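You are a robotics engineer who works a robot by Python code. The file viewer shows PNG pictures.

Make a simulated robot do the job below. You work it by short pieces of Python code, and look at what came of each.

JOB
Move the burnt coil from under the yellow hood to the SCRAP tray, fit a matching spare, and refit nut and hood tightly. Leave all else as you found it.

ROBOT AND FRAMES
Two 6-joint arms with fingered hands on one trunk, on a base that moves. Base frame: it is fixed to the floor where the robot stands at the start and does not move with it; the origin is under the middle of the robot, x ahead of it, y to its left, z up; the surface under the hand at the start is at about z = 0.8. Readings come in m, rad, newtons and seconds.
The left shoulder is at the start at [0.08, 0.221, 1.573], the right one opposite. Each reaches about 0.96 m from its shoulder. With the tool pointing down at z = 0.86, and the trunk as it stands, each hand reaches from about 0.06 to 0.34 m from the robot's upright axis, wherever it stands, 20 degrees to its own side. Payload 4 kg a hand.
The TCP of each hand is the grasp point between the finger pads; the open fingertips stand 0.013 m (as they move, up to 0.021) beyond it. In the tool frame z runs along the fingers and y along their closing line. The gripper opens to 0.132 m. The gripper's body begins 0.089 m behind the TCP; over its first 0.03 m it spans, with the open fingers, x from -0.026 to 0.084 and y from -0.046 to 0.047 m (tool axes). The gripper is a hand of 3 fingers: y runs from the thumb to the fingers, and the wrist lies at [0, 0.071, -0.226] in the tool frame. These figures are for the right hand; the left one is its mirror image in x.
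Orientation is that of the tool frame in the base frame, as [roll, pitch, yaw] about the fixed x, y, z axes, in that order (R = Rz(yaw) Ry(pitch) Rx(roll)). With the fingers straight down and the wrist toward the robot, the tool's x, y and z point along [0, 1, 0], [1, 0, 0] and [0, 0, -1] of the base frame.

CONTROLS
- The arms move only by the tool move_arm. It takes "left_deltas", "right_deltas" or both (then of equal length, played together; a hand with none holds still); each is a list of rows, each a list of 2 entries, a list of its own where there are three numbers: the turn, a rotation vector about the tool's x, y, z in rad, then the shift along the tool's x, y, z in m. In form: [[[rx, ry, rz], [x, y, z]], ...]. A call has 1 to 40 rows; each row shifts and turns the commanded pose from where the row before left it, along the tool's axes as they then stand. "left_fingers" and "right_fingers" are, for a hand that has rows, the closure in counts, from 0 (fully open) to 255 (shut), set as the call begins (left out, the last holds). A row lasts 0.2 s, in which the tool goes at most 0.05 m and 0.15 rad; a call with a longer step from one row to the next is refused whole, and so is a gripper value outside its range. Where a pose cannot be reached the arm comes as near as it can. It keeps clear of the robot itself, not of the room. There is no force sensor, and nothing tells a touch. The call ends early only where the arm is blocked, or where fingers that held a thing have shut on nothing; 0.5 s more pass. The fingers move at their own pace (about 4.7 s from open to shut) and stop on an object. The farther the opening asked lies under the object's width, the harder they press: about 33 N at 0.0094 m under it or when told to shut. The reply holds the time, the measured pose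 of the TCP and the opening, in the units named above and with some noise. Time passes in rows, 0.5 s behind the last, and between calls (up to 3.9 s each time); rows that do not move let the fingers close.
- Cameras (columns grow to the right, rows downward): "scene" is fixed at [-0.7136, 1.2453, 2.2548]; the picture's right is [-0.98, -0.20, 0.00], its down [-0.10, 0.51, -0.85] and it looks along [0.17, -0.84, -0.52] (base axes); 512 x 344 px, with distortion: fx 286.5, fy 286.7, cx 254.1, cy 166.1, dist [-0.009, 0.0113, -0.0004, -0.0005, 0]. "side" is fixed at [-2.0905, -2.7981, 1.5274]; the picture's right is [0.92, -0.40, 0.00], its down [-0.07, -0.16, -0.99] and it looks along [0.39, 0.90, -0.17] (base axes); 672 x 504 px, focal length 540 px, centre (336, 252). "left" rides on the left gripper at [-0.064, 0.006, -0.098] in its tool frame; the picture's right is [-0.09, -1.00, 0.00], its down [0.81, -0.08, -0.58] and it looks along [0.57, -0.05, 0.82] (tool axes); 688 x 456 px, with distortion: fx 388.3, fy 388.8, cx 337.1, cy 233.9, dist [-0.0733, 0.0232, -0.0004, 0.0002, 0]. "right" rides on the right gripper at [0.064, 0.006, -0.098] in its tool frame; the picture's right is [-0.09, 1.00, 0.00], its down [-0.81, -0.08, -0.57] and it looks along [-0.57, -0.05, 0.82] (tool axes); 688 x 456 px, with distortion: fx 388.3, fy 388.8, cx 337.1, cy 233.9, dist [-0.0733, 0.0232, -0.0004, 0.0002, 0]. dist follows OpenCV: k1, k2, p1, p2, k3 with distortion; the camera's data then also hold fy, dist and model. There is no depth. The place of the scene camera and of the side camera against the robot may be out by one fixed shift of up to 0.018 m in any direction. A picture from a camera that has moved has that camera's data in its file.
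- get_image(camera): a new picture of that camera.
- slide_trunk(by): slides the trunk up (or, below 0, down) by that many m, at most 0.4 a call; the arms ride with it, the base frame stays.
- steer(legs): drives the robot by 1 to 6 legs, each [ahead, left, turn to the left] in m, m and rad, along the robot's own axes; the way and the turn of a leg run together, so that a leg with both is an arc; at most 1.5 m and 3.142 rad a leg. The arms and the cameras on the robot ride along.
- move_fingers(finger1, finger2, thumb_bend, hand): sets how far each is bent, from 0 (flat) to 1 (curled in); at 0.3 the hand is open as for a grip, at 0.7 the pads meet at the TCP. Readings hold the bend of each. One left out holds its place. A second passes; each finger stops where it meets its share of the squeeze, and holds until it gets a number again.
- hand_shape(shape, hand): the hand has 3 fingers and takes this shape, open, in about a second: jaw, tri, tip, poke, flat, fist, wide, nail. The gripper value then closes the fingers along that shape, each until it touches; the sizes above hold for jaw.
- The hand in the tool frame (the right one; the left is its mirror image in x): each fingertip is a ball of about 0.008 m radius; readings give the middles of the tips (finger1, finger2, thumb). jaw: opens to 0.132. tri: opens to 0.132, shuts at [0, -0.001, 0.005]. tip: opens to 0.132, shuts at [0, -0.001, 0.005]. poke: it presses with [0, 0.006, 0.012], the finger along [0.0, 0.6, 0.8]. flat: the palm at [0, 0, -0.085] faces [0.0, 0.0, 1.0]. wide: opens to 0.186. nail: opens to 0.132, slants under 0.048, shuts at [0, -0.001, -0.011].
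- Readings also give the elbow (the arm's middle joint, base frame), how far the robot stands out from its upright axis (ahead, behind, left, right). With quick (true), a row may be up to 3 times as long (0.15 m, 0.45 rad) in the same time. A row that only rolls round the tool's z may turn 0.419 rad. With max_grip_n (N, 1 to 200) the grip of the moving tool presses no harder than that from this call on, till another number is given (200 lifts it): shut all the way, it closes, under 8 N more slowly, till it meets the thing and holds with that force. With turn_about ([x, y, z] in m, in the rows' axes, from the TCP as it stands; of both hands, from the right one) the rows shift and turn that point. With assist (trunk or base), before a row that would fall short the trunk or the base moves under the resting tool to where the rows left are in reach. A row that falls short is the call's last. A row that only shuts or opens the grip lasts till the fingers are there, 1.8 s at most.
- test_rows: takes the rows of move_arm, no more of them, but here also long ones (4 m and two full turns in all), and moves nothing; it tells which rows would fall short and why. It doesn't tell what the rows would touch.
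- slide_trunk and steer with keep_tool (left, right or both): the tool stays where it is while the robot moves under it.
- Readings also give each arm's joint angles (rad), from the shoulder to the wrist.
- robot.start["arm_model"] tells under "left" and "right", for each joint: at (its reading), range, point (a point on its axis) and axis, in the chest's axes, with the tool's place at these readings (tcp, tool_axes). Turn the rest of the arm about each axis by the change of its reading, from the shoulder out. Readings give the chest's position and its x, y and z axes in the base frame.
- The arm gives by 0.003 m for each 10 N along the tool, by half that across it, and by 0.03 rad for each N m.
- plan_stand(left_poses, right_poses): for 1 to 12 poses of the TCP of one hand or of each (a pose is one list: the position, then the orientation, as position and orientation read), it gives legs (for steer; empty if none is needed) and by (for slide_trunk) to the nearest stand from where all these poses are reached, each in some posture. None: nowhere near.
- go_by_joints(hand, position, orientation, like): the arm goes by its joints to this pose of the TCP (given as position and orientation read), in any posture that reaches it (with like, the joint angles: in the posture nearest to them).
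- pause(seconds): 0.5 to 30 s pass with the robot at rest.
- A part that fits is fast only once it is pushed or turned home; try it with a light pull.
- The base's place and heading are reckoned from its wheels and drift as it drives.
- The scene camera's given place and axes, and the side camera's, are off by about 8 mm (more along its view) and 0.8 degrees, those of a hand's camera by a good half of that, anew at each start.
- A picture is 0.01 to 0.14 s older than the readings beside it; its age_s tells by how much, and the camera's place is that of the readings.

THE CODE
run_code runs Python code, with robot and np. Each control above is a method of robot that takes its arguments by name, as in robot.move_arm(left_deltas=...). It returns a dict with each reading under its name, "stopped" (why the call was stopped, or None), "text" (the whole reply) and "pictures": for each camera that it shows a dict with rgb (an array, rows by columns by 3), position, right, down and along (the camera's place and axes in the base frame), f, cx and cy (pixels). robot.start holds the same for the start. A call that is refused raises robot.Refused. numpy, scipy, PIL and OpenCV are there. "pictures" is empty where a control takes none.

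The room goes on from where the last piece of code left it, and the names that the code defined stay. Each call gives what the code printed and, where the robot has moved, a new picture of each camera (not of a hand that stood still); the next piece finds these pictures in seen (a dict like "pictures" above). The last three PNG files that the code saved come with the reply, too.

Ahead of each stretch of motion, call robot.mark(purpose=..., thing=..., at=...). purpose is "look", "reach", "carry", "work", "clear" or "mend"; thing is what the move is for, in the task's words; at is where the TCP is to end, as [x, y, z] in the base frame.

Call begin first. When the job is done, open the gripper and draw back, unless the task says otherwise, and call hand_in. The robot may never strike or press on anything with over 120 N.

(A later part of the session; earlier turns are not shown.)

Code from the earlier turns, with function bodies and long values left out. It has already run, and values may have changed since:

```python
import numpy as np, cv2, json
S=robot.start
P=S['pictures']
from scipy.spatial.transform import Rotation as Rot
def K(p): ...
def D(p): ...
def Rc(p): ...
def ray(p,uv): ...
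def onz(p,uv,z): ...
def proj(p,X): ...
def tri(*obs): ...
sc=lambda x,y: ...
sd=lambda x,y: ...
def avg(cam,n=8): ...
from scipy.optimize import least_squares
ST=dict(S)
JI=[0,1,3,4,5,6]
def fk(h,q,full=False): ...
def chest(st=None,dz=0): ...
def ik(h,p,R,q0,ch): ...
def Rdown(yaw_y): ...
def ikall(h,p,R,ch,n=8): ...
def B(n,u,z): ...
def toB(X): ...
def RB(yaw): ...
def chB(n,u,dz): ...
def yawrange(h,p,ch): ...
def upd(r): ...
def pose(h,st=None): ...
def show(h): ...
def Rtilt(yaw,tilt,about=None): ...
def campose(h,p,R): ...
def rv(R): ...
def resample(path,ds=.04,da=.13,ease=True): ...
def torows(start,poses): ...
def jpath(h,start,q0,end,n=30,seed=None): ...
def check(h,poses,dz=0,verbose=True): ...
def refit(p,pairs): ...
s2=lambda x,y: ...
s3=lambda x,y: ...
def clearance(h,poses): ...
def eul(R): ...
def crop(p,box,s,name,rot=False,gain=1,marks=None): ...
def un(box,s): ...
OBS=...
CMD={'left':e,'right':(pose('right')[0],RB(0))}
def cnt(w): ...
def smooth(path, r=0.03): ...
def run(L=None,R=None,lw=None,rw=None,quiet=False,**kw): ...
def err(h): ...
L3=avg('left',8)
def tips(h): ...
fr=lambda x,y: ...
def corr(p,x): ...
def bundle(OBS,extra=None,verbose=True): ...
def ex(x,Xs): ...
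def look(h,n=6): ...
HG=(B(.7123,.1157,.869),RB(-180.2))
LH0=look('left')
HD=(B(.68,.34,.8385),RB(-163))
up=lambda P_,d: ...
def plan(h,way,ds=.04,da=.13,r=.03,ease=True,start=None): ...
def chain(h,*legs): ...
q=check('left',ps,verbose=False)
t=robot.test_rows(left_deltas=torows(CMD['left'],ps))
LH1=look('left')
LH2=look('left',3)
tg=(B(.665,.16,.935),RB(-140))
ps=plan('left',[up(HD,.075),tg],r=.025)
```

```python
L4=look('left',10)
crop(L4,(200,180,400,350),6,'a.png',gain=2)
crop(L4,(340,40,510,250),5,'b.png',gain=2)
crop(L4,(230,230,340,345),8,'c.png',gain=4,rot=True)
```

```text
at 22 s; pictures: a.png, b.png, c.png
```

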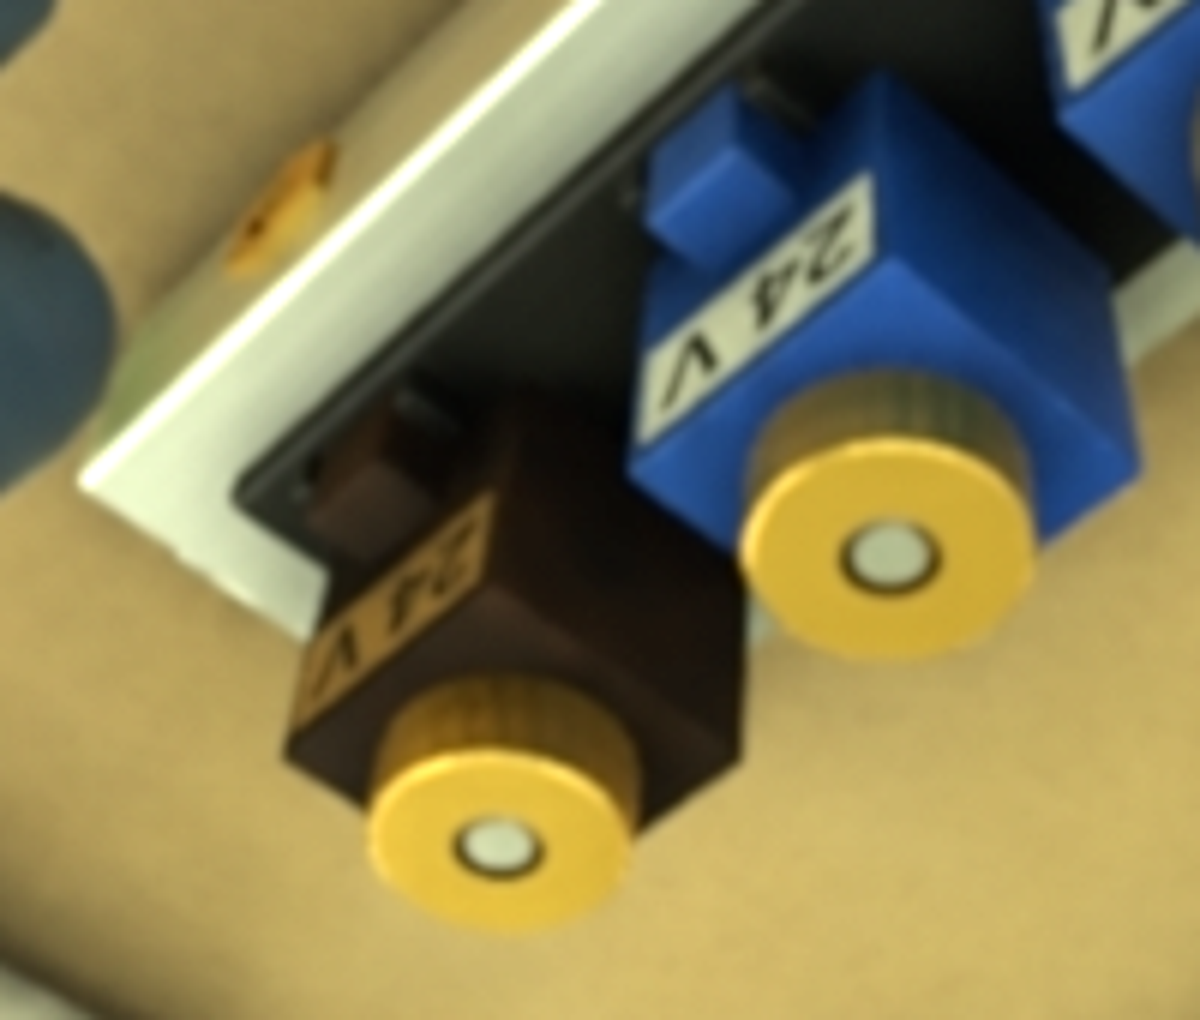

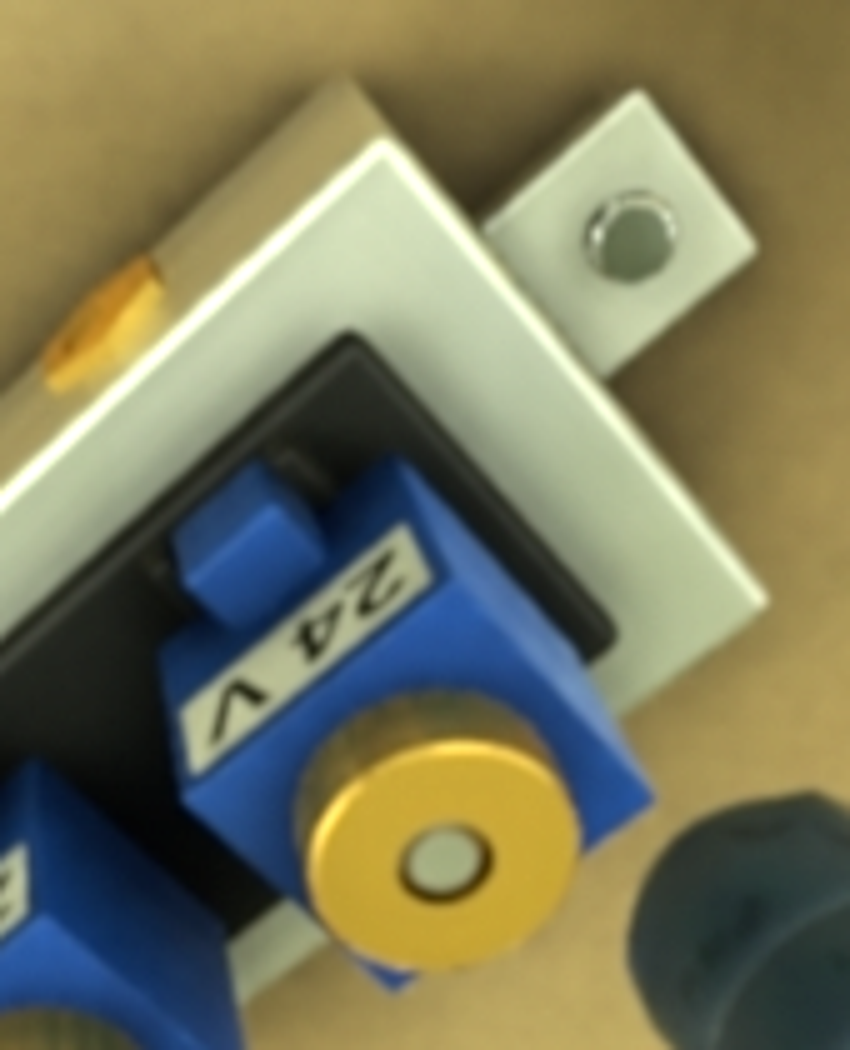

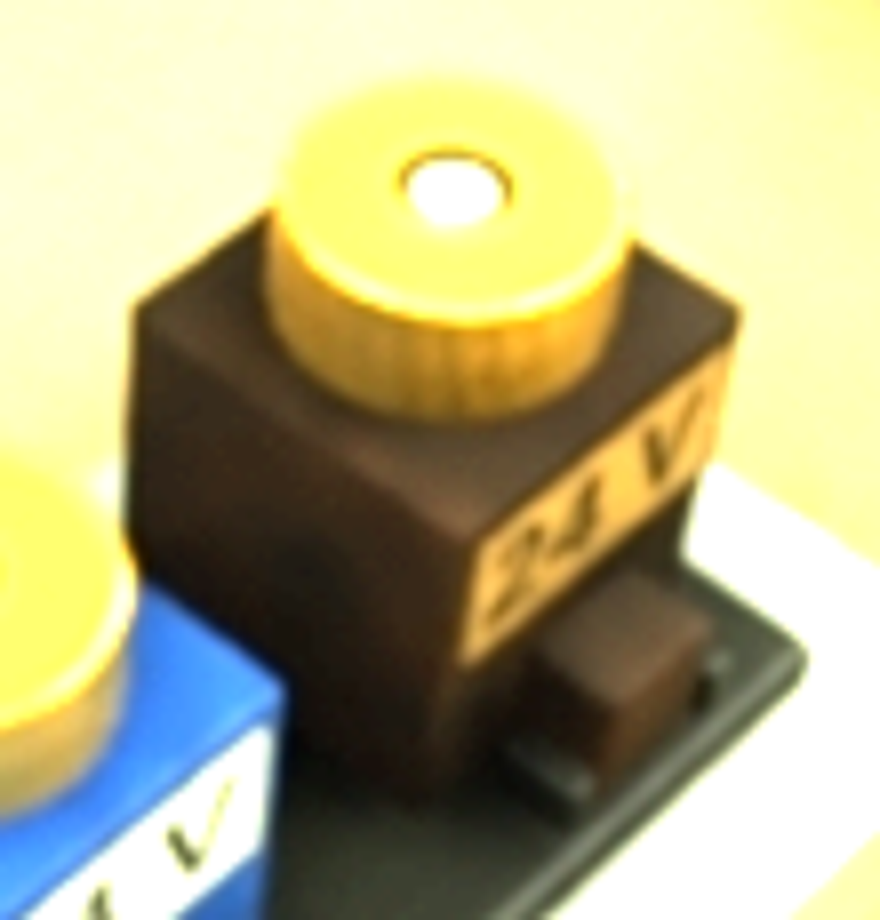

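```python
g1=un((200,180),6);g2=un((340,40),5)
OBS['lugA'].append((L4,g2(639,87)));OBS['lugB'].append((L4,g2(760,249)));OBS['blkFL'].append((L4,g2(383,133)));OBS['blkBL'].append((L4,g2(770,604)));OBS['blkFR'].append((L4,g1(76,483)))
XL,PT=bundle(OBS,ex)
c4=corr(L4,XL)
# model: n0,u0,pitch,ztop,hw_n,hw_u,znut,zbot
ob=[((0,-1,1,'t'),g1(497,580)),((0,-1,-1,'t'),g1(282,753)),((0,1,1,'t'),g1(745,760)),((0,0,0,'n'),g1(499,847)),
((1,-1,1,'t'),g1(890,255)),((1,-1,-1,'t'),g1(627,470)),((1,1,1,'t'),g1(1142,474)),((1,0,0,'n'),g1(890,557)),((1,-1,1,'b'),g1(880,68)),
((2,-1,1,'t'),g2(450,578)),((2,-1,-1,'t'),g2(183,797)),((2,1,1,'t'),g2(656,801)),((2,1,-1,'t'),g2(396,994)),((2,0,0,'n'),g2(446,863)),((2,-1,1,'b'),g2(393,452)),((2,-1,-1,'b'),g2(160,650))]
def mp(x,k): return B(x[0]+k[1]*x[4],x[1]+k[0]*x[2]+k[2]*x[5],{'t':x[3],'n':x[6],'b':x[7]}[k[3]])
uc=(toB(PT['blkFL'])[1]+toB(PT['blkFR'])[1])/2
rr=least_squares(lambda x:np.r_[np.concatenate([proj(c4,mp(x,k))[0]-uv for k,uv in ob]),(x[1]+x[2]-uc)/.0001],[.715,.065,.05,.865,.015,.015,.877,.835]);print(rr.x,rr.fun.round(1));MX=rr.x
zb=MX[7]
print('plate',toB([onz(c4,uv,zb) for uv in[g2(352,333),g2(618,637),g1(232,493)]]))
print('nut dia',np.linalg.norm(onz(c4,g1(366,842),MX[6])-onz(c4,g1(632,852),MX[6])),np.linalg.norm(onz(c4,g1(742,557),MX[6])-onz(c4,g1(1036,557),MX[6])),'hole',np.linalg.norm(onz(c4,g1(840,557),MX[6])-onz(c4,g1(941,557),MX[6])))
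print('plug bottom',toB([onz(c4,uv,zb) for uv in[g2(262,460),g2(172,535)]]))
for z in [.845,.848]: print('plug top',toB([onz(c4,uv,z) for uv in[g2(272,503),g2(183,578),g2(325,555)]]))
```

```text
mount [-0.0057 -0.0054  0.0062 -0.0003 -0.0012  0.0061] sd [0.0032 0.0023 0.0017 0.0005 0.0005 0.0007]
lugA [0.6985 0.2228 0.8063] [[-0.0, 0.6], [1.0, -0.7], [-0.7, 1.0]]
lugB [0.7225 0.2228 0.8056] [[-0.1, 0.1], [1.3, -0.6], [-0.7, 0.8]]
blkFL [0.6763 0.2005 0.83  ] [[-0.5, 0.1], [1.1, -1.5], [-0.7, 1.3]]
blkBL [0.745  0.2001 0.83  ] [[-0.1, 0.1], [1.2, -0.7], [-0.7, 0.8]]
hoodFL [0.6837 0.1897 0.8877] [[-0.2, -0.9], [0.7, -0.5]]
hoodFR [0.6838 0.0407 0.8876] [[-0.1, 0.4], [-0.1, -0.3]]
hoodBR [0.7382 0.0398 0.8875] [[-0.0, 0.7], [-0.2, -0.2]]
blkFR [0.6758 0.0313 0.8299] [[-0.1, 0.2], [-0.6, -1.2], [-0.2, 1.4]]
plc [0.8901 0.1585 0.8025] [[0.3, -0.1], [-0.0, 0.1]]
pli [0.8927 0.1487 0.8095] [[-0.3, 0.1], [0.0, -0.1]]
p1 [0.9079 0.1136 0.837 ] [[0.1, -0.1], [-0.0, 0.1]]
p3 [0.8999 0.0707 0.8226] [[0.1, -0.1], [-0.0, 0.1]]
p4 [0.8959 0.0408 0.8216] [[0.0, -0.0], [-0.0, 0.0]]
p5 [ 0.9155 -0.1351  0.8605] [[-0.2, 0.6], [-0.0, -0.5]]
p6 [ 0.8992 -0.1055  0.8309] [[0.0, -0.0], [0.0, 0.0]]
[0.7149 0.0655 0.0504 0.8666 0.0161 0.0158 0.878  0.8357] [-0.7  0.7  0.2  0.8  0.7  0.1  0.7  0.3 -0.1  0.2  0.5  0.1  0.7 -0.4  0.3  0.1  0.1  0.5 -0.1 -0.5 -0.  -0.1 -0.1 -0.4 -0.3 -0.7 -0.4 -0.2 -0.9 -0.4 -0.4
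  0.2  0. ]
plate [[0.6869 0.1871 0.8357]
 [0.7328 0.1867 0.8357]
 [0.6862 0.0481 0.8357]]
nut dia 0.024684038710443567 0.024595179982818013 hole 0.008447140875015609
plug bottom [[0.6905 0.1723 0.8357]
 [0.69   0.1604 0.8357]]
plug top [[0.6911 0.1716 0.845 ]
 [0.6908 0.1602 0.845 ]
 [0.699  0.1718 0.845 ]]
plug top [[0.6899 0.1722 0.848 ]
 [0.6896 0.1609 0.848 ]
 [0.6976 0.1723 0.848 ]]
at 22 s; pictures: none, as the robot has not moved
```

```python
NUT=B(.7147,.0655,.881)
def sweep(h,p,dz,step=10):
    ch=chest(dz=dz);out={}
    for y0 in[-90,90]:
        sg=1 if h=='left' else -1
        sol=[q for q in ikall(h,p,RB(y0),ch,3) if q[5]<0]
        if not sol: continue
        for d in[-1,1]:
            q=sol[0]
            for k in range(0,14):
                y=y0+d*k*step;q,e_=ik(h,p,RB(y),q,ch)
                if e_>3e-4:break
                out[y]=q
    return out
for h in['left','right']:
    for dz in[.012,0,-.02,-.04,-.06]:
        o=sweep(h,NUT,dz);ys=sorted(o)
        print(h,dz,ys[0],ys[-1],'missing',[y for y in range(ys[0],ys[-1],10) if y not in o],'min elbow %.2f min q6 %.3f'%(min(q[3] for q in o.values()),min(q[5] for q in o.values())))
o=sweep('left',NUT,-.02)
for y in sorted(o):print(y,o[y][JI].round(2))
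```

```text
left 0.012 -200 140 missing [-50, -40, -30, -20, -10] min elbow 0.27 min q6 -1.677
left 0 -200 140 missing [] min elbow 0.40 min q6 -1.776
left -0.02 -200 140 missing [] min elbow 0.63 min q6 -1.914
left -0.04 -200 140 missing [-30] min elbow 0.78 min q6 -2.007
left -0.06 -200 140 missing [-60, -50, -40, -30, -20, -10, 0, 10] min elbow 0.99 min q6 -1.982
right 0.012 -140 200 missing [0, 10, 20, 30, 40, 50, 60] min elbow 0.33 min q6 -1.639
right 0 -140 200 missing [20, 30] min elbow 0.25 min q6 -1.738
right -0.02 -140 200 missing [] min elbow 0.58 min q6 -1.889
right -0.04 -140 200 missing [] min elbow 0.73 min q6 -1.993
right -0.06 -140 200 missing [0, 10, 20, 30, 40, 50, 60] min elbow 0.94 min q6 -1.995
-200 [-0.49  0.08  1.37 -0.13 -0.77 -2.93]
-190 [-0.52  0.09  1.36 -0.31 -0.81 -2.65]
-180 [-0.55  0.11  1.35 -0.45 -0.88 -2.4 ]
-170 [-0.57  0.13  1.32 -0.56 -0.98 -2.19]
-160 [-0.59  0.15  1.29 -0.63 -1.08 -2.  ]
-150 [-0.61  0.19  1.24 -0.68 -1.18 -1.82]
-140 [-0.62  0.22  1.2  -0.7  -1.29 -1.67]
-130 [-0.62  0.26  1.14 -0.71 -1.4  -1.52]
-120 [-0.62  0.3   1.09 -0.7  -1.49 -1.38]
-110 [-0.61  0.34  1.03 -0.67 -1.58 -1.24]
-100 [-0.61  0.38  0.96 -0.62 -1.66 -1.09]
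-90 [-0.59  0.42  0.9  -0.57 -1.74 -0.95]
-80 [-0.58  0.46  0.84 -0.5  -1.79 -0.8 ]
-70 [-0.56  0.5   0.78 -0.42 -1.84 -0.65]
-60 [-0.54  0.53  0.73 -0.33 -1.87 -0.5 ]
-50 [-0.52  0.56  0.68 -0.23 -1.9  -0.35]
-40 [-0.5   0.57  0.65 -0.13 -1.91 -0.2 ]
-30 [-0.48  0.58  0.63 -0.03 -1.91 -0.04]
-20 [-0.45  0.58  0.64  0.07 -1.91  0.11]
-10 [-0.43  0.57  0.66  0.18 -1.9   0.26]
0 [-0.41  0.55  0.7   0.28 -1.89  0.41]
10 [-0.39  0.52  0.75  0.37 -1.86  0.56]
20 [-0.37  0.48  0.8   0.46 -1.82  0.72]
30 [-0.36  0.45  0.86  0.53 -1.77  0.86]
40 [-0.34  0.41  0.93  0.6  -1.71  1.01]
50 [-0.33  0.36  0.99  0.65 -1.63  1.15]
60 [-0.32  0.32  1.05  0.68 -1.55  1.3 ]
70 [-0.32  0.28  1.11  0.7  -1.45  1.44]
80 [-0.32  0.24  1.17  0.71 -1.35  1.58]
90 [-0.33  0.21  1.22  0.7  -1.25  1.73]
100 [-0.34  0.17  1.26  0.66 -1.14  1.89]
110 [-0.36  0.14  1.3   0.6  -1.03  2.07]
120 [-0.38  0.12  1.33  0.52 -0.94  2.27]
130 [-0.4   0.1   1.35  0.4  -0.85  2.51]
140 [-0.43  0.09  1.37  0.24 -0.79  2.77]
at 22 s; pictures: none, as the robot has not moved
```

```python
def slide(by,keep=None):
    z0=ST['chest position'][2]
    r=upd(robot.slide_trunk(by=by,**({'keep_tool':keep} if keep else {})))
    for h in CMD:
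        if keep not in(h,'both'): CMD[h]=up(CMD[h],by)
    print('trunk',z0,ST['chest position'][2],r['stopped']);err('left');err('right')
OFF=np.array([0,.002,0])
def nutpose(yaw,z,c=None):
    R=RB(yaw);p=(NUT if c is None else c).copy();p[2]=z;return (p-R@OFF,R)
robot.mark(purpose='reach',thing='nut',at=NUT.tolist())
slide(-.02)
ps=plan('left',[nutpose(-195,.905)],ds=.025);check('left',ps,verbose=False)
r=run(L=ps,lw=.036)
L5=look('left',8);c5=corr(L5,XL)
crop(L5,(200,60,480,300),4,'a.png',gain=2,marks=np.r_[proj(c5,[mp(MX,k) for k,uv in ob]),proj(c5,L5['tips'])])
print(ST['left_fingertips'])
```

```text
trunk 1.5728 1.5528 None
   err mm [-0.1  0.  -0.1] deg [ 0.05 -0.15 -0.12] chest z 1.5528
   err mm [-1.2  0.6  0.3] deg [ 0.11  0.03 -0.14] chest z 1.5528
left B [0.7145 0.0627 0.9046] yaw 164.9 z [ 0.0013 -0.0014 -1.    ] w 0.0361 bend [0.59, 0.59, 0.59] q [-0.517, 0.063, 0.0, 1.475, -0.216, -0.864, -2.801] stop None t 25.5
   err mm [-2.1 -2.2 -0.4] deg [-0.08 -0.07 -0.06] chest z 1.5528
[[-0.0116, 0.0261, 0.0053], [0.0121, 0.026, 0.0048], [0.0006, -0.0269, 0.0036]]
at 25 s; pictures: scene, right, left, side, a.png
```

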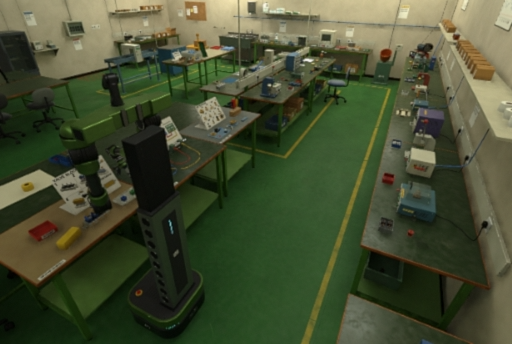

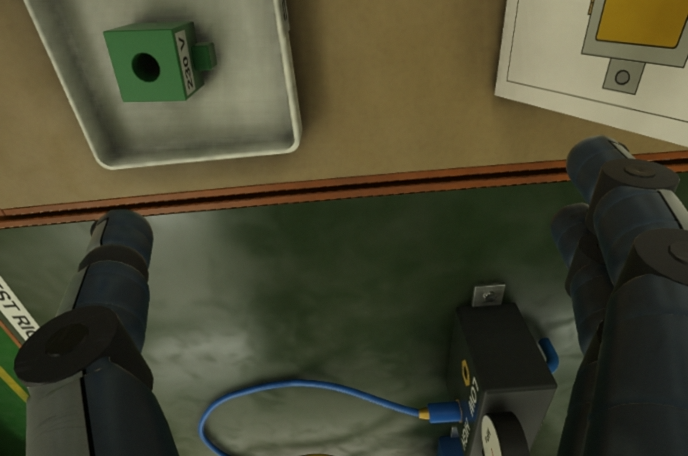

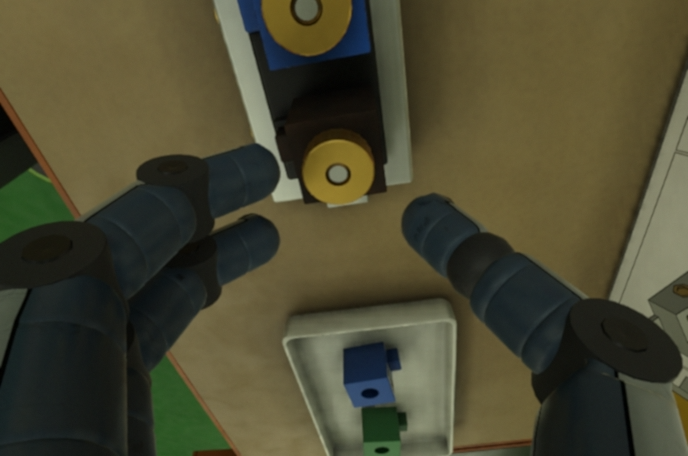

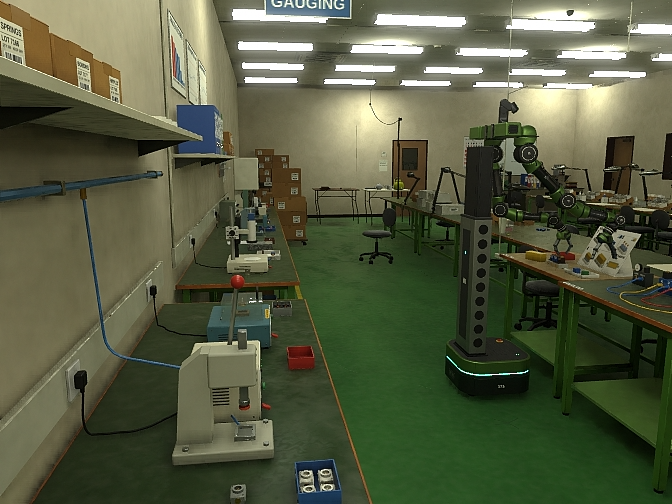

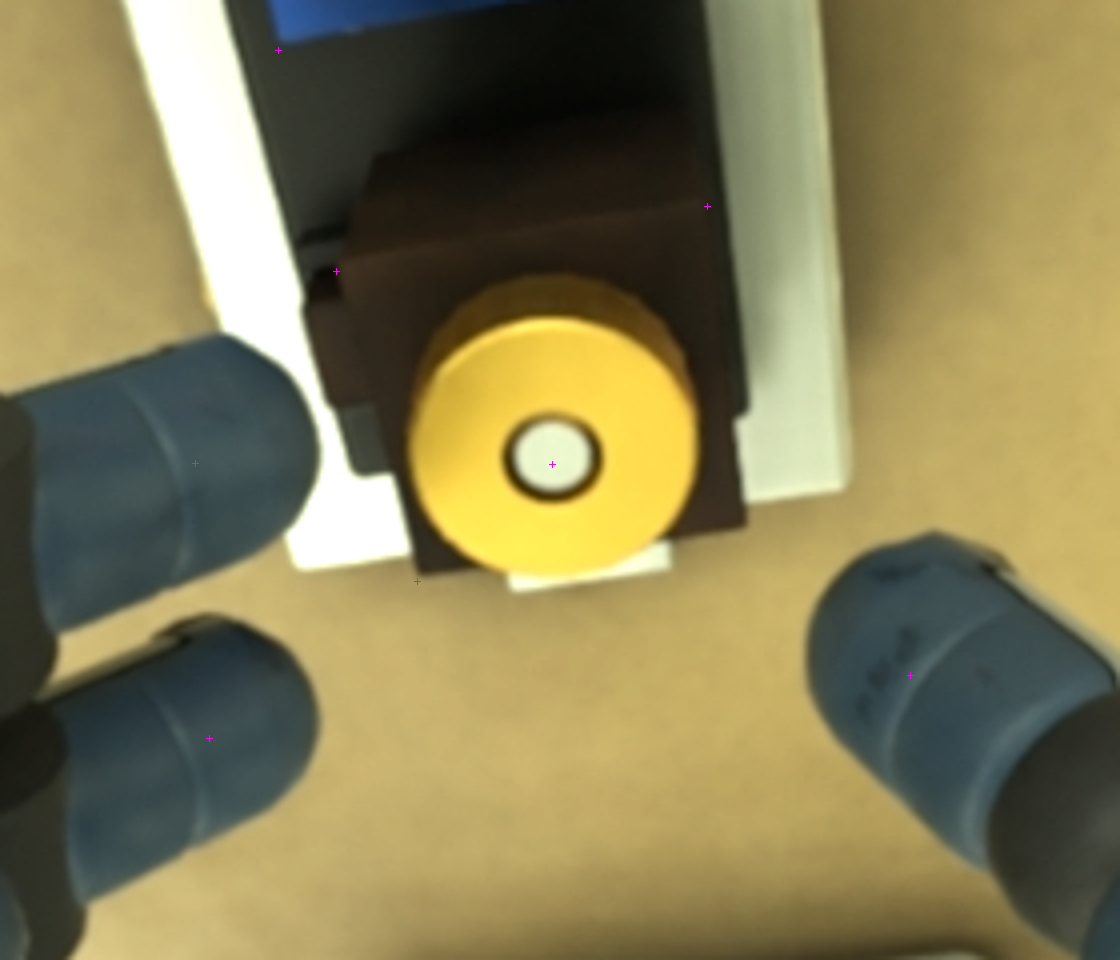

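```python
MNT={}
for h in['left','right']:
    pp,RR=pose(h,S);c=P[h];MNT[h]=(RR.T@(c['position']-pp),Rot.from_matrix(RR.T@Rc(c)).as_matrix());print(MNT[h][0])
def tcp_of(h,p):
    R=Rot.from_matrix(Rc(p)@MNT[h][1].T).as_matrix();return p['position']-R@MNT[h][0],R
def look(h,n=6):
    p=avg(h,n);p['tcp']=tcp_of(h,p);p['tips']=p['tcp'][0]+np.array(ST[h+'_fingertips'])@p['tcp'][1].T
    print('settled',h,toB(p['tcp'][0]),'err mm',(toB(p['tcp'][0]-CMD[h][0])*1000).round(1),'deg',np.degrees(toB(rv(p['tcp'][1]@CMD[h][1].T))).round(2))
    return p
for p_ in[L3,L4,L5,LH0,LH1,LH2]: p_['tcp']=tcp_of('left',p_);print(toB(p_['tcp'][0]))
L5['tips']=L5['tcp'][0]+np.array(ST['left_fingertips'])@L5['tcp'][1].T
h1=un((200,60),4)
OBS['blkFR'].append((L5,h1(295,572)))
OBS['nut0']=[(L4,g1(499,847)),(L5,h1(553,456))];OBS['c0FR']=[(L4,g1(282,753)),(L5,h1(416,576))];OBS['c0FL']=[(L4,g1(497,580)),(L5,h1(339,262))];OBS['c0BL']=[(L4,g1(745,760)),(L5,h1(704,196))]
OBS['c1FR']=[(L4,g1(627,470)),(L5,h1(278,43))];OBS['nut1']=[(L4,g1(890,557)),(L5,(306,9.5))]
tip5=np.array([h1(200,452),h1(212,725),h1(920,655)])
def ex(x,Xs):
    z=lambda k:Xs[k][2]
    return np.r_[((proj(corr(L5,x),L5['tips'])-tip5)/2.5).ravel(),np.array([z('hoodFL')-z('hoodFR'),z('hoodBR')-z('hoodFR'),z('blkFL')-z('blkFR'),z('blkFL')-z('blkBL'),z('nut0')-z('nut1')])/.0003]
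XL,PT=bundle(OBS,ex);print(proj(corr(L5,XL),L5['tips'])-tip5)
```

```text
[-0.064   0.0059 -0.0985]
[ 0.0627  0.0041 -0.0974]
[0.7064 0.1114 0.964 ]
[0.6644 0.1602 0.9325]
[0.7157 0.0639 0.9036]
[0.7116 0.1152 0.8661]
[0.6803 0.3414 0.8368]
[0.6794 0.3411 0.8356]
mount [-0.0017 -0.0063  0.005  -0.     -0.0006  0.0073] sd [0.0031 0.0022 0.0013 0.0005 0.0005 0.0007]
lugA [0.6988 0.2226 0.8053] [[-0.0, 0.7], [0.9, -0.7], [-0.7, 1.0]]
lugB [0.7227 0.2226 0.8046] [[-0.1, 0.3], [1.1, -0.5], [-0.7, 0.8]]
blkFL [0.6766 0.2002 0.8291] [[-0.5, 0.1], [0.9, -1.5], [-0.6, 1.2]]
blkBL [0.7452 0.1999 0.8291] [[-0.1, 0.1], [1.1, -0.7], [-0.6, 0.7]]
hoodFL [0.6842 0.1897 0.8872] [[-0.0, -1.0], [0.9, -0.4]]
hoodFR [0.6841 0.0408 0.8871] [[-0.3, 0.3], [0.0, -0.4]]
hoodBR [0.7382 0.0399 0.8871] [[-0.2, 0.7], [-0.2, -0.4]]
blkFR [0.6762 0.0314 0.8289] [[0.2, -0.1], [-0.1, -1.5], [0.1, 1.3], [-0.3, 0.8]]
plc [0.8908 0.1583 0.8005] [[0.2, -0.1], [-0.0, 0.1]]
pli [0.8934 0.1485 0.8076] [[-0.4, 0.1], [0.0, -0.2]]
p1 [0.9083 0.1133 0.8353] [[-0.1, 0.1], [0.0, -0.1]]
p3 [0.8999 0.0706 0.8213] [[-0.0, 0.0], [0.0, -0.0]]
p4 [0.8956 0.0408 0.8205] [[-0.1, 0.1], [0.0, -0.0]]
p5 [ 0.9143 -0.1336  0.8595] [[-0.2, 0.5], [-0.0, -0.4]]
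p6 [ 0.8983 -0.1045  0.83  ] [[0.1, -0.1], [0.0, 0.1]]
nut0 [0.7151 0.0653 0.8768] [[0.3, -0.0], [-0.1, 0.2]]
c0FR [0.6988 0.0494 0.8653] [[-0.4, 0.2], [0.1, -0.3]]
c0FL [0.6992 0.0813 0.8653] [[-0.4, 0.2], [0.1, -0.3]]
c0BL [0.7309 0.0816 0.866 ] [[0.4, -0.1], [-0.1, 0.2]]
c1FR [0.6989 0.0998 0.8658] [[0.1, -0.0], [-0.0, 0.1]]
nut1 [0.7153 0.1155 0.8768] [[-0.1, -0.1], [0.0, -0.0]]
[[ 0.4723 -4.7085]
 [ 0.8505 -2.5759]
 [ 1.0982 -1.4738]]
at 25 s; pictures: none, as the robot has not moved
```

```python
MNT['left']=(np.array([-.064,.006,-.098]),MNT['left'][1]);MNT['right']=(np.array([.064,.006,-.098]),MNT['right'][1])
NUT=B(.7151,.0654,.88)
TL=Rot.from_rotvec([-.035,0,0]).as_matrix();OFF=np.array([0,.002,0])
def nutpose(yaw,z,c=None):
    R=RB(yaw);p=(NUT if c is None else c).copy();p[2]=z;return (p-R@OFF,R@TL)
r=run(L=plan('left',[nutpose(-195,.88)],ds=.01))
r=run(L=[CMD['left']],lw=0)
print(ST['left_fingertips'])
L6=look('left');c6=corr(L6,XL)
crop(L6,(200,100,480,340),4,'a.png',gain=2,marks=np.r_[proj(c6,[PT['nut0']]),proj(c6,L6['tips'])])
```

```text
left B [0.7164 0.064  0.8793] yaw 165.1 z [-0.0326  0.0118 -0.9994] w 0.0361 bend [0.59, 0.59, 0.59] q [-0.51, 0.099, 0.0, 1.363, -0.215, -0.822, -2.798] stop None t 26.6
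   err mm [-0.6 -0.9 -0.7] deg [ 0.16 -0.07  0.05] chest z 1.5515
left B [0.7149 0.0641 0.8803] yaw 164.9 z [-0.0356  0.0085 -0.9993] w 0.0201 bend [0.67, 0.65, 0.64] q [-0.508, 0.099, 0.0, 1.367, -0.202, -0.831, -2.806] stop None t 29.5
   err mm [-2.1 -0.8  0.3] deg [-0.03  0.1  -0.06] chest z 1.5524
[[-0.0123, 0.0155, 0.0012], [0.0117, 0.0162, 0.0071], [-0.0004, -0.0173, 0.0016]]
settled left [0.7168 0.0645 0.8802] err mm [-0.2 -0.4  0.2] deg [0.02 0.12 0.04]
at 30 s; pictures: scene, left, side, a.png
```

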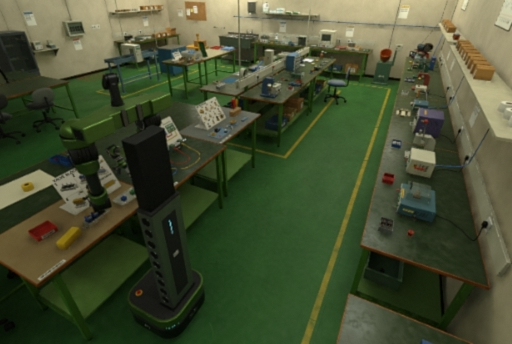

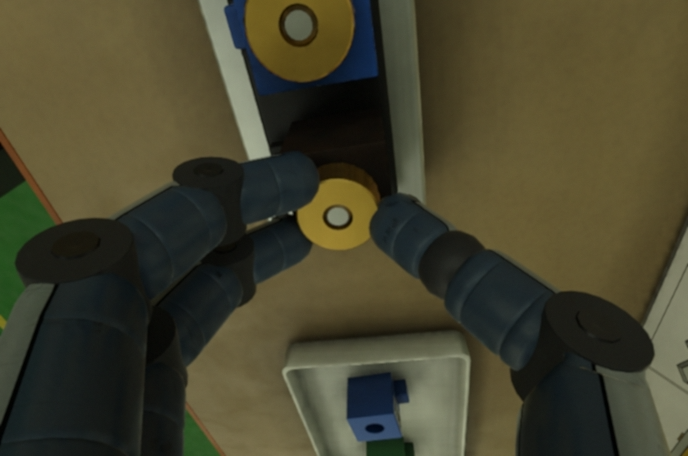

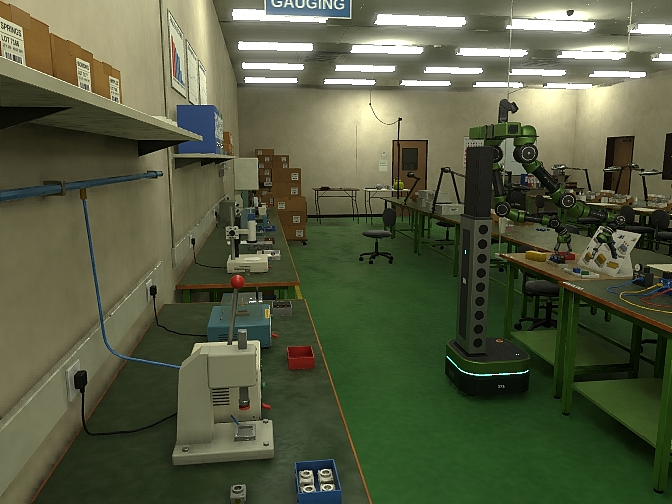

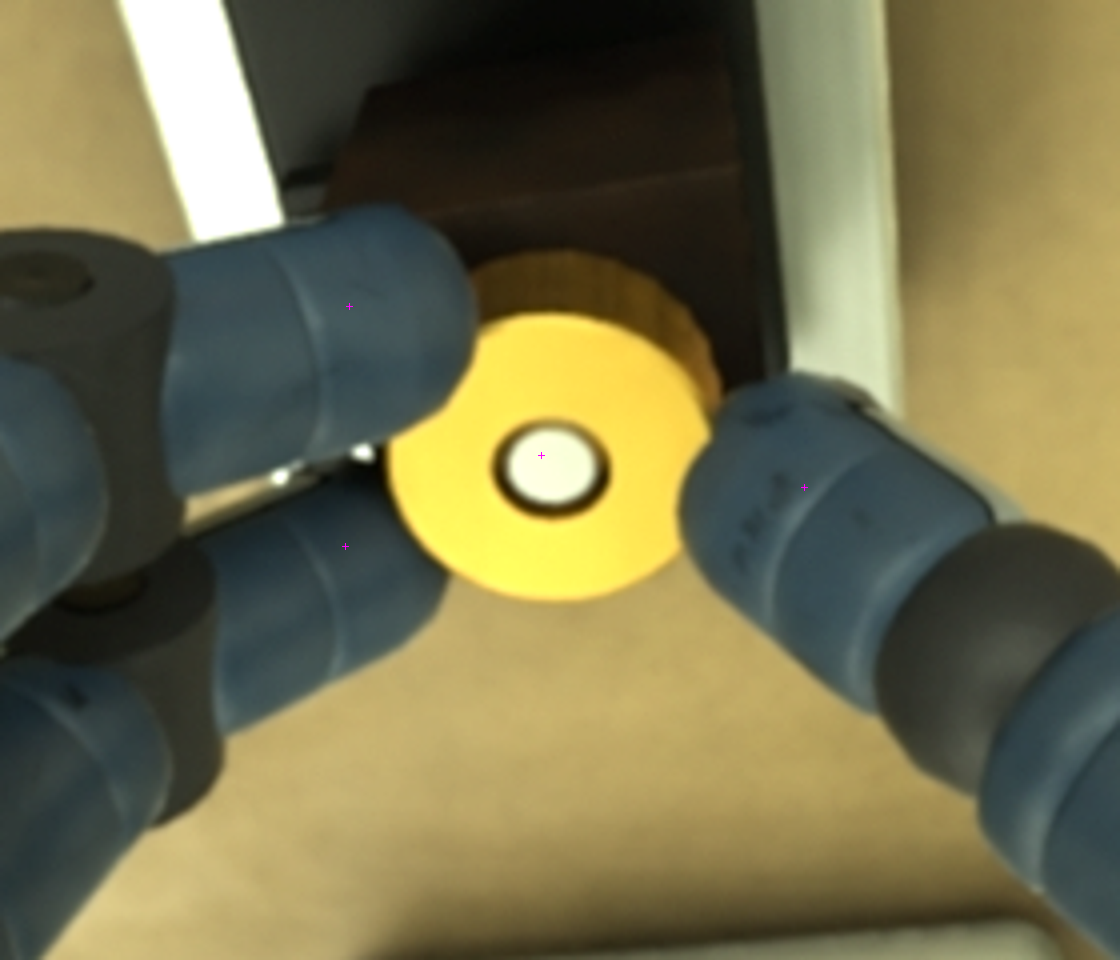

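```python
robot.mark(purpose='mend',thing='nut',at=nutpose(-195,.8785)[0].tolist())
r=run(L=[CMD['left']],lw=.029);print(ST['left_fingertips'])
r=run(L=[nutpose(-195,.8785)]*5,lw=0,max_grip_n=14);print(ST['left_fingertips'])
L6=look('left');c6=corr(L6,XL)
crop(L6,(200,100,480,340),4,'a.png',gain=2,marks=np.r_[proj(c6,[PT['nut0']]),proj(c6,L6['tips'])]);print(toB(L6['tips']))
```

```text
left B [0.718  0.0629 0.8813] yaw 164.9 z [-0.0329  0.011  -0.9994] w 0.0283 bend [0.62, 0.61, 0.61] q [-0.508, 0.105, 0.0, 1.365, -0.208, -0.829, -2.805] stop None t 30.9
   err mm [ 1.  -2.   1.3] deg [ 0.1  -0.05 -0.12] chest z 1.5527
[[-0.0124, 0.0222, 0.0053], [0.0122, 0.0215, 0.0049], [-0.0008, -0.0237, 0.0048]]
left B [0.7168 0.0647 0.8808] yaw 165.0 z [-0.0373  0.01   -0.9993] w 0.0164 bend [0.65, 0.64, 0.66] q [-0.506, 0.103, 0.0, 1.363, -0.204, -0.829, -2.806] stop None t 32.3
   err mm [-0.2 -0.2  2.3] deg [ 0.05  0.2  -0.01] chest z 1.5519
[[-0.0124, 0.0174, 0.0041], [0.0111, 0.018, 0.0059], [0.0, -0.0143, 0.0042]]
settled left [0.7196 0.0639 0.8802] err mm [ 2.6 -1.   1.7] deg [ 0.07 -0.03  0.01]
[[0.7059 0.0804 0.8767]
 [0.6992 0.0579 0.8749]
 [0.7333 0.0603 0.8755]]
at 32 s; pictures: scene, left, side, a.png
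```

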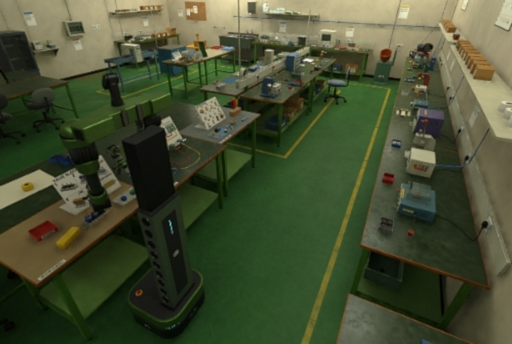

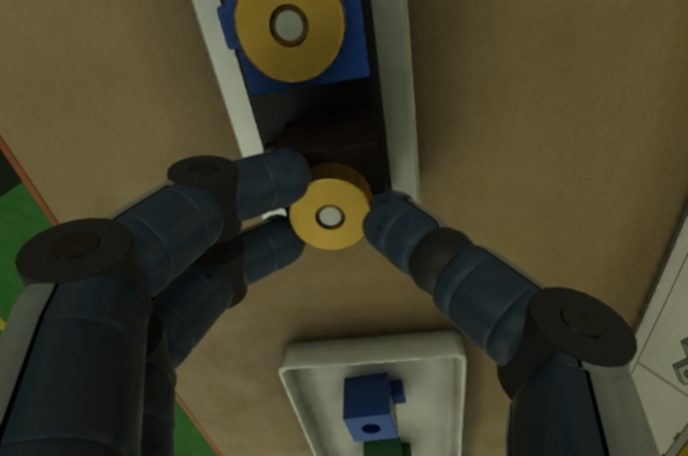

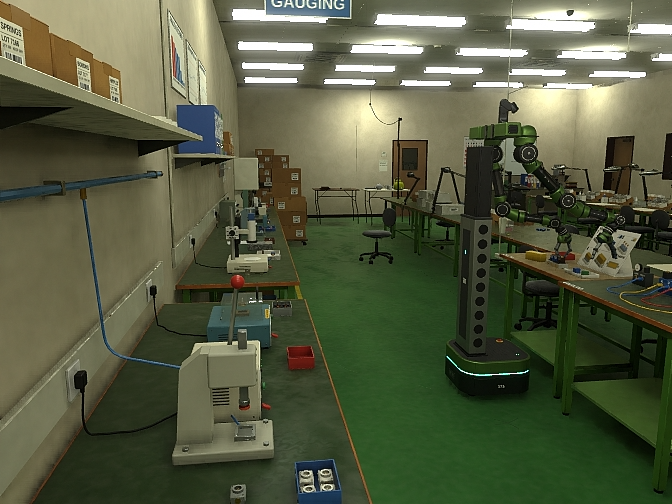

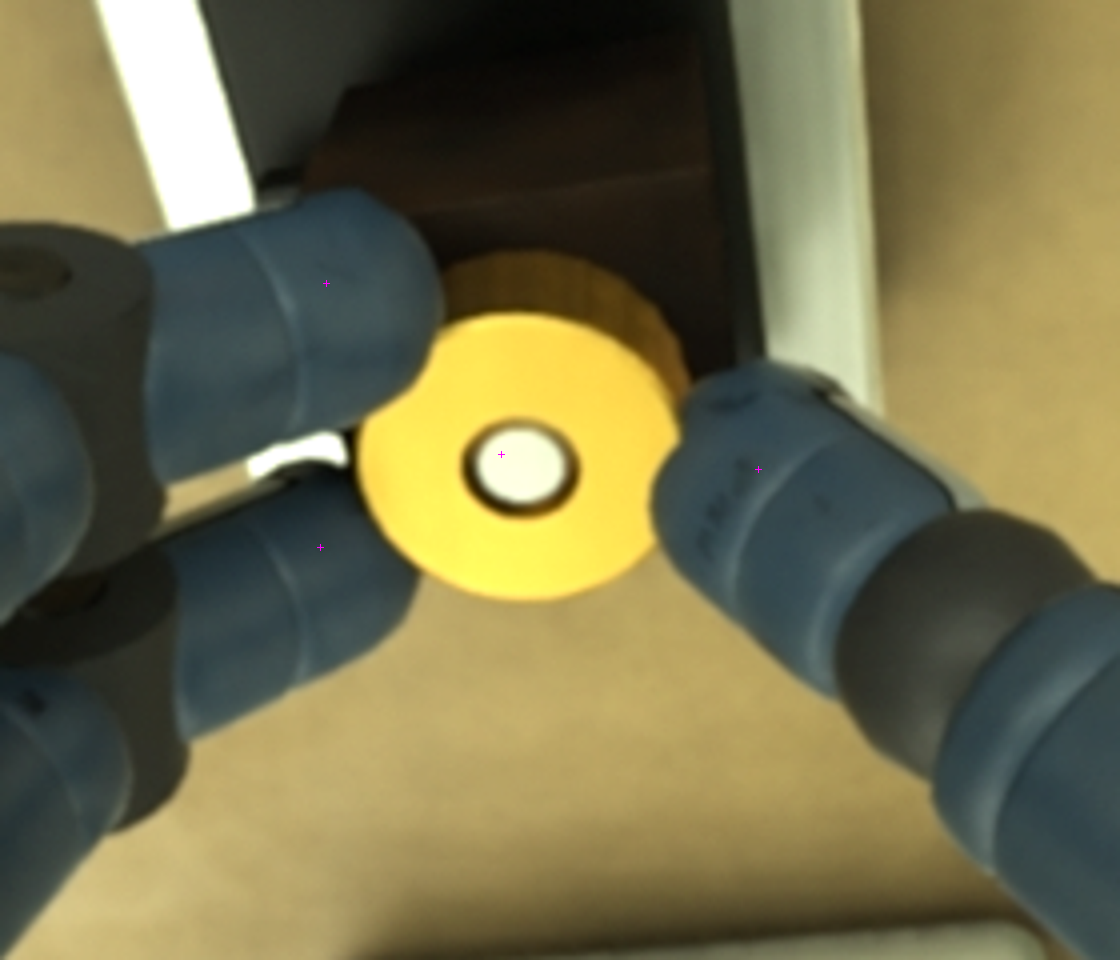

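```python
OFF=np.array([0,.003,0])
def turn(y0,y1,z0,z1,step=7.5):
    n=int(np.ceil(abs(y1-y0)/step))+1;w=np.ones(n);w[0]=w[-1]=.5;s=np.cumsum(w)/w.sum()
    return [nutpose(y0+(y1-y0)*a,z0+(z1-z0)*a) for a in s]
def nutlook(name='a.png'):
    p=look('left');c=corr(p,XL)
    crop(p,(240,130,440,280),5,name,gain=2,marks=np.r_[proj(c,[PT['nut0']]),proj(c,p['tips'])]);print(ST['left_fingertips']);print(toB(p['tips']));return p
robot.mark(purpose='work',thing='nut',at=NUT.tolist())
crop(L6,(240,130,440,280),5,'b.png',gain=2)
r=run(L=turn(-195,-105,.880,.881))
L7=nutlook()
```

```text
left B [0.7301 0.0645 0.8819] yaw -105.5 z [ 0.0233 -0.0434 -0.9988] w 0.0127 bend [0.64, 0.72, 0.67] q [-0.595, 0.333, 0.0, 1.065, -0.635, -1.599, -1.183] stop None t 35.5
   err mm [14.3 -3.8  0.9] deg [-0.54 -1.87 -0.45] chest z 1.5518
settled left [0.7304 0.0645 0.8809] err mm [14.6 -3.8 -0.1] deg [-0.43 -1.69 -0.55]
[[-0.012, 0.0175, 0.0044], [0.0125, 0.0052, 0.0015], [0.0005, -0.0135, 0.0053]]
[[0.7143 0.0507 0.8768]
 [0.7411 0.0561 0.88  ]
 [0.7346 0.0771 0.8752]]
at 35 s; pictures: scene, left, side, b.png, a.png
```

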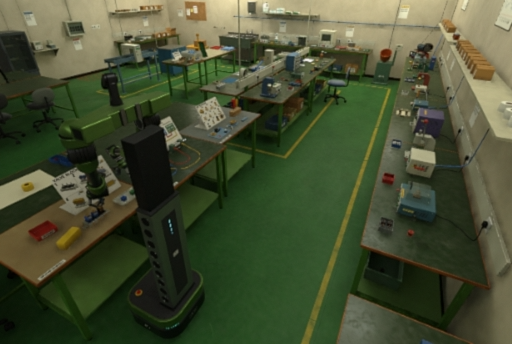

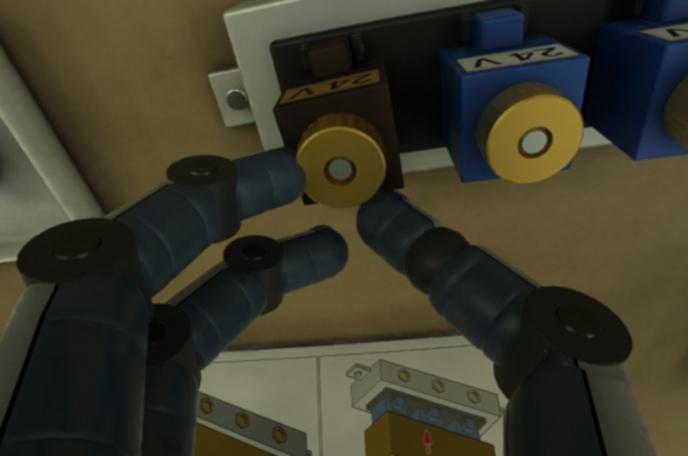

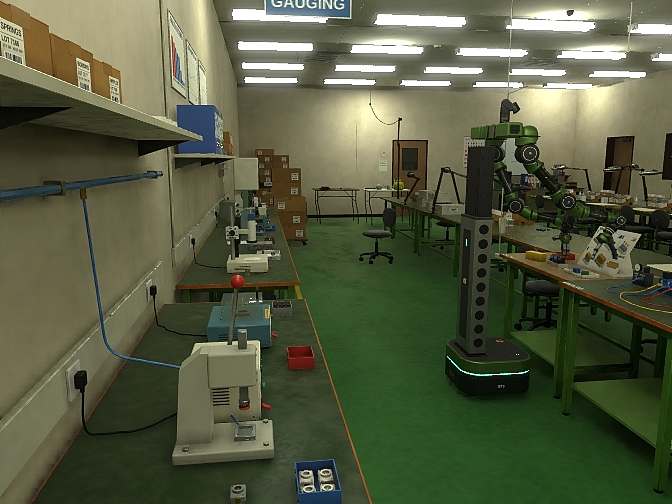

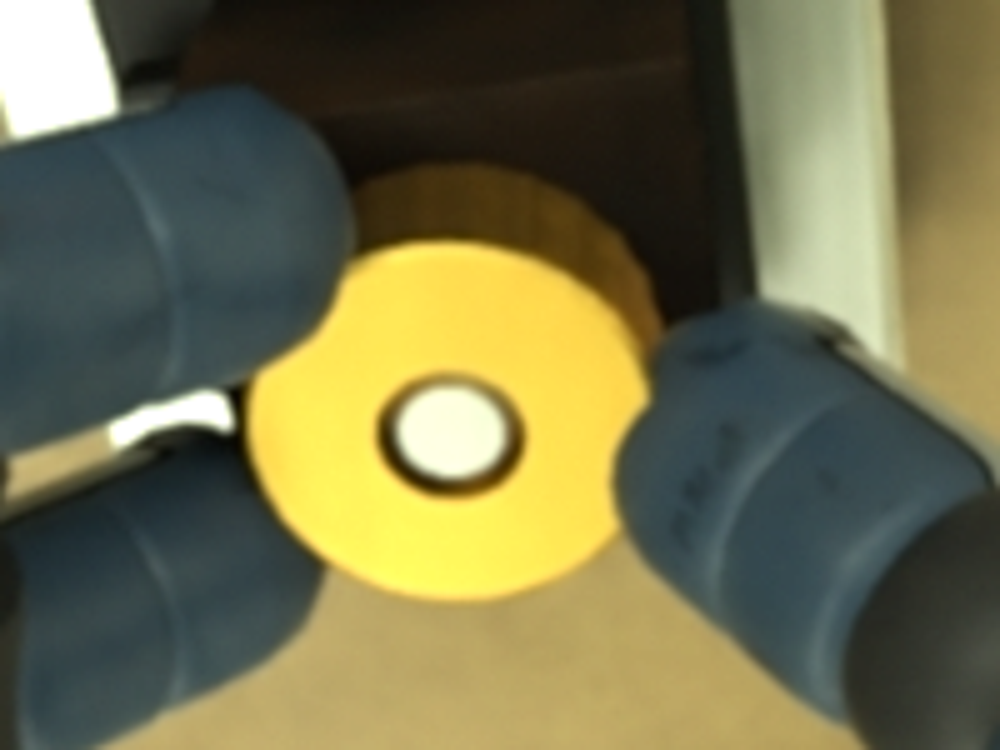

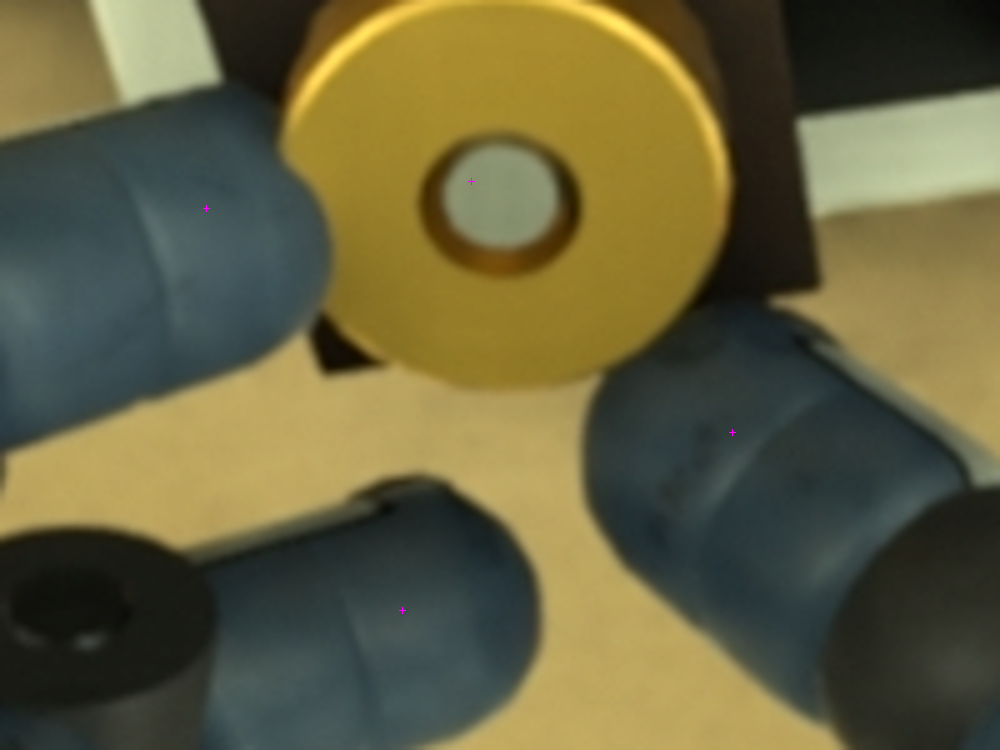

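```python
robot.mark(purpose='mend',thing='nut',at=nutpose(-195,.883)[0].tolist())
OFF=np.array([0,.002,0])
a=CMD['left']
ps=[(a[0]+B(.007,-.002,0),a[1]),(a[0]+B(.012,-.003,.001),a[1]),(a[0]+B(.013,-.003,.005),a[1]),(a[0]+B(.012,-.003,.014),a[1])]
ps+=turn(-105,-195,.898,.898,step=8)[1:]+[nutpose(-195,.890),nutpose(-195,.8835)]
ps.insert(4,(nutpose(-109,.898)[0]+B(.006,-.001,0),nutpose(-109,.898)[1]))
r=run(L=ps,lw=.034)
L8=nutlook()
crop(L7,(200,0,688,220),2.6,'b.png',gain=2,marks=proj(corr(L7,XL),[PT[k] for k in['nut0','nut1','c0FR','c0FL','c0BL','c1FR','blkFR']]))
```

```text
left B [0.7181 0.0636 0.8813] yaw 164.9 z [-0.0344  0.0093 -0.9994] w 0.0347 bend [0.6, 0.6, 0.59] q [-0.506, 0.101, 0.0, 1.372, -0.206, -0.833, -2.808] stop None t 39.7
   err mm [ 1.1 -1.3 -2.2] deg [ 0.01  0.03 -0.12] chest z 1.552
settled left [0.7188 0.064  0.882 ] err mm [ 1.8 -0.9 -1.5] deg [ 0.12 -0.28 -0.02]
[[-0.0117, 0.025, 0.0049], [0.0122, 0.0249, 0.0049], [-0.0005, -0.0263, 0.0046]]
[[0.6975 0.0818 0.8779]
 [0.6914 0.0587 0.8778]
 [0.7442 0.0577 0.8765]]
at 40 s; pictures: scene, left, side, a.png, b.png
```

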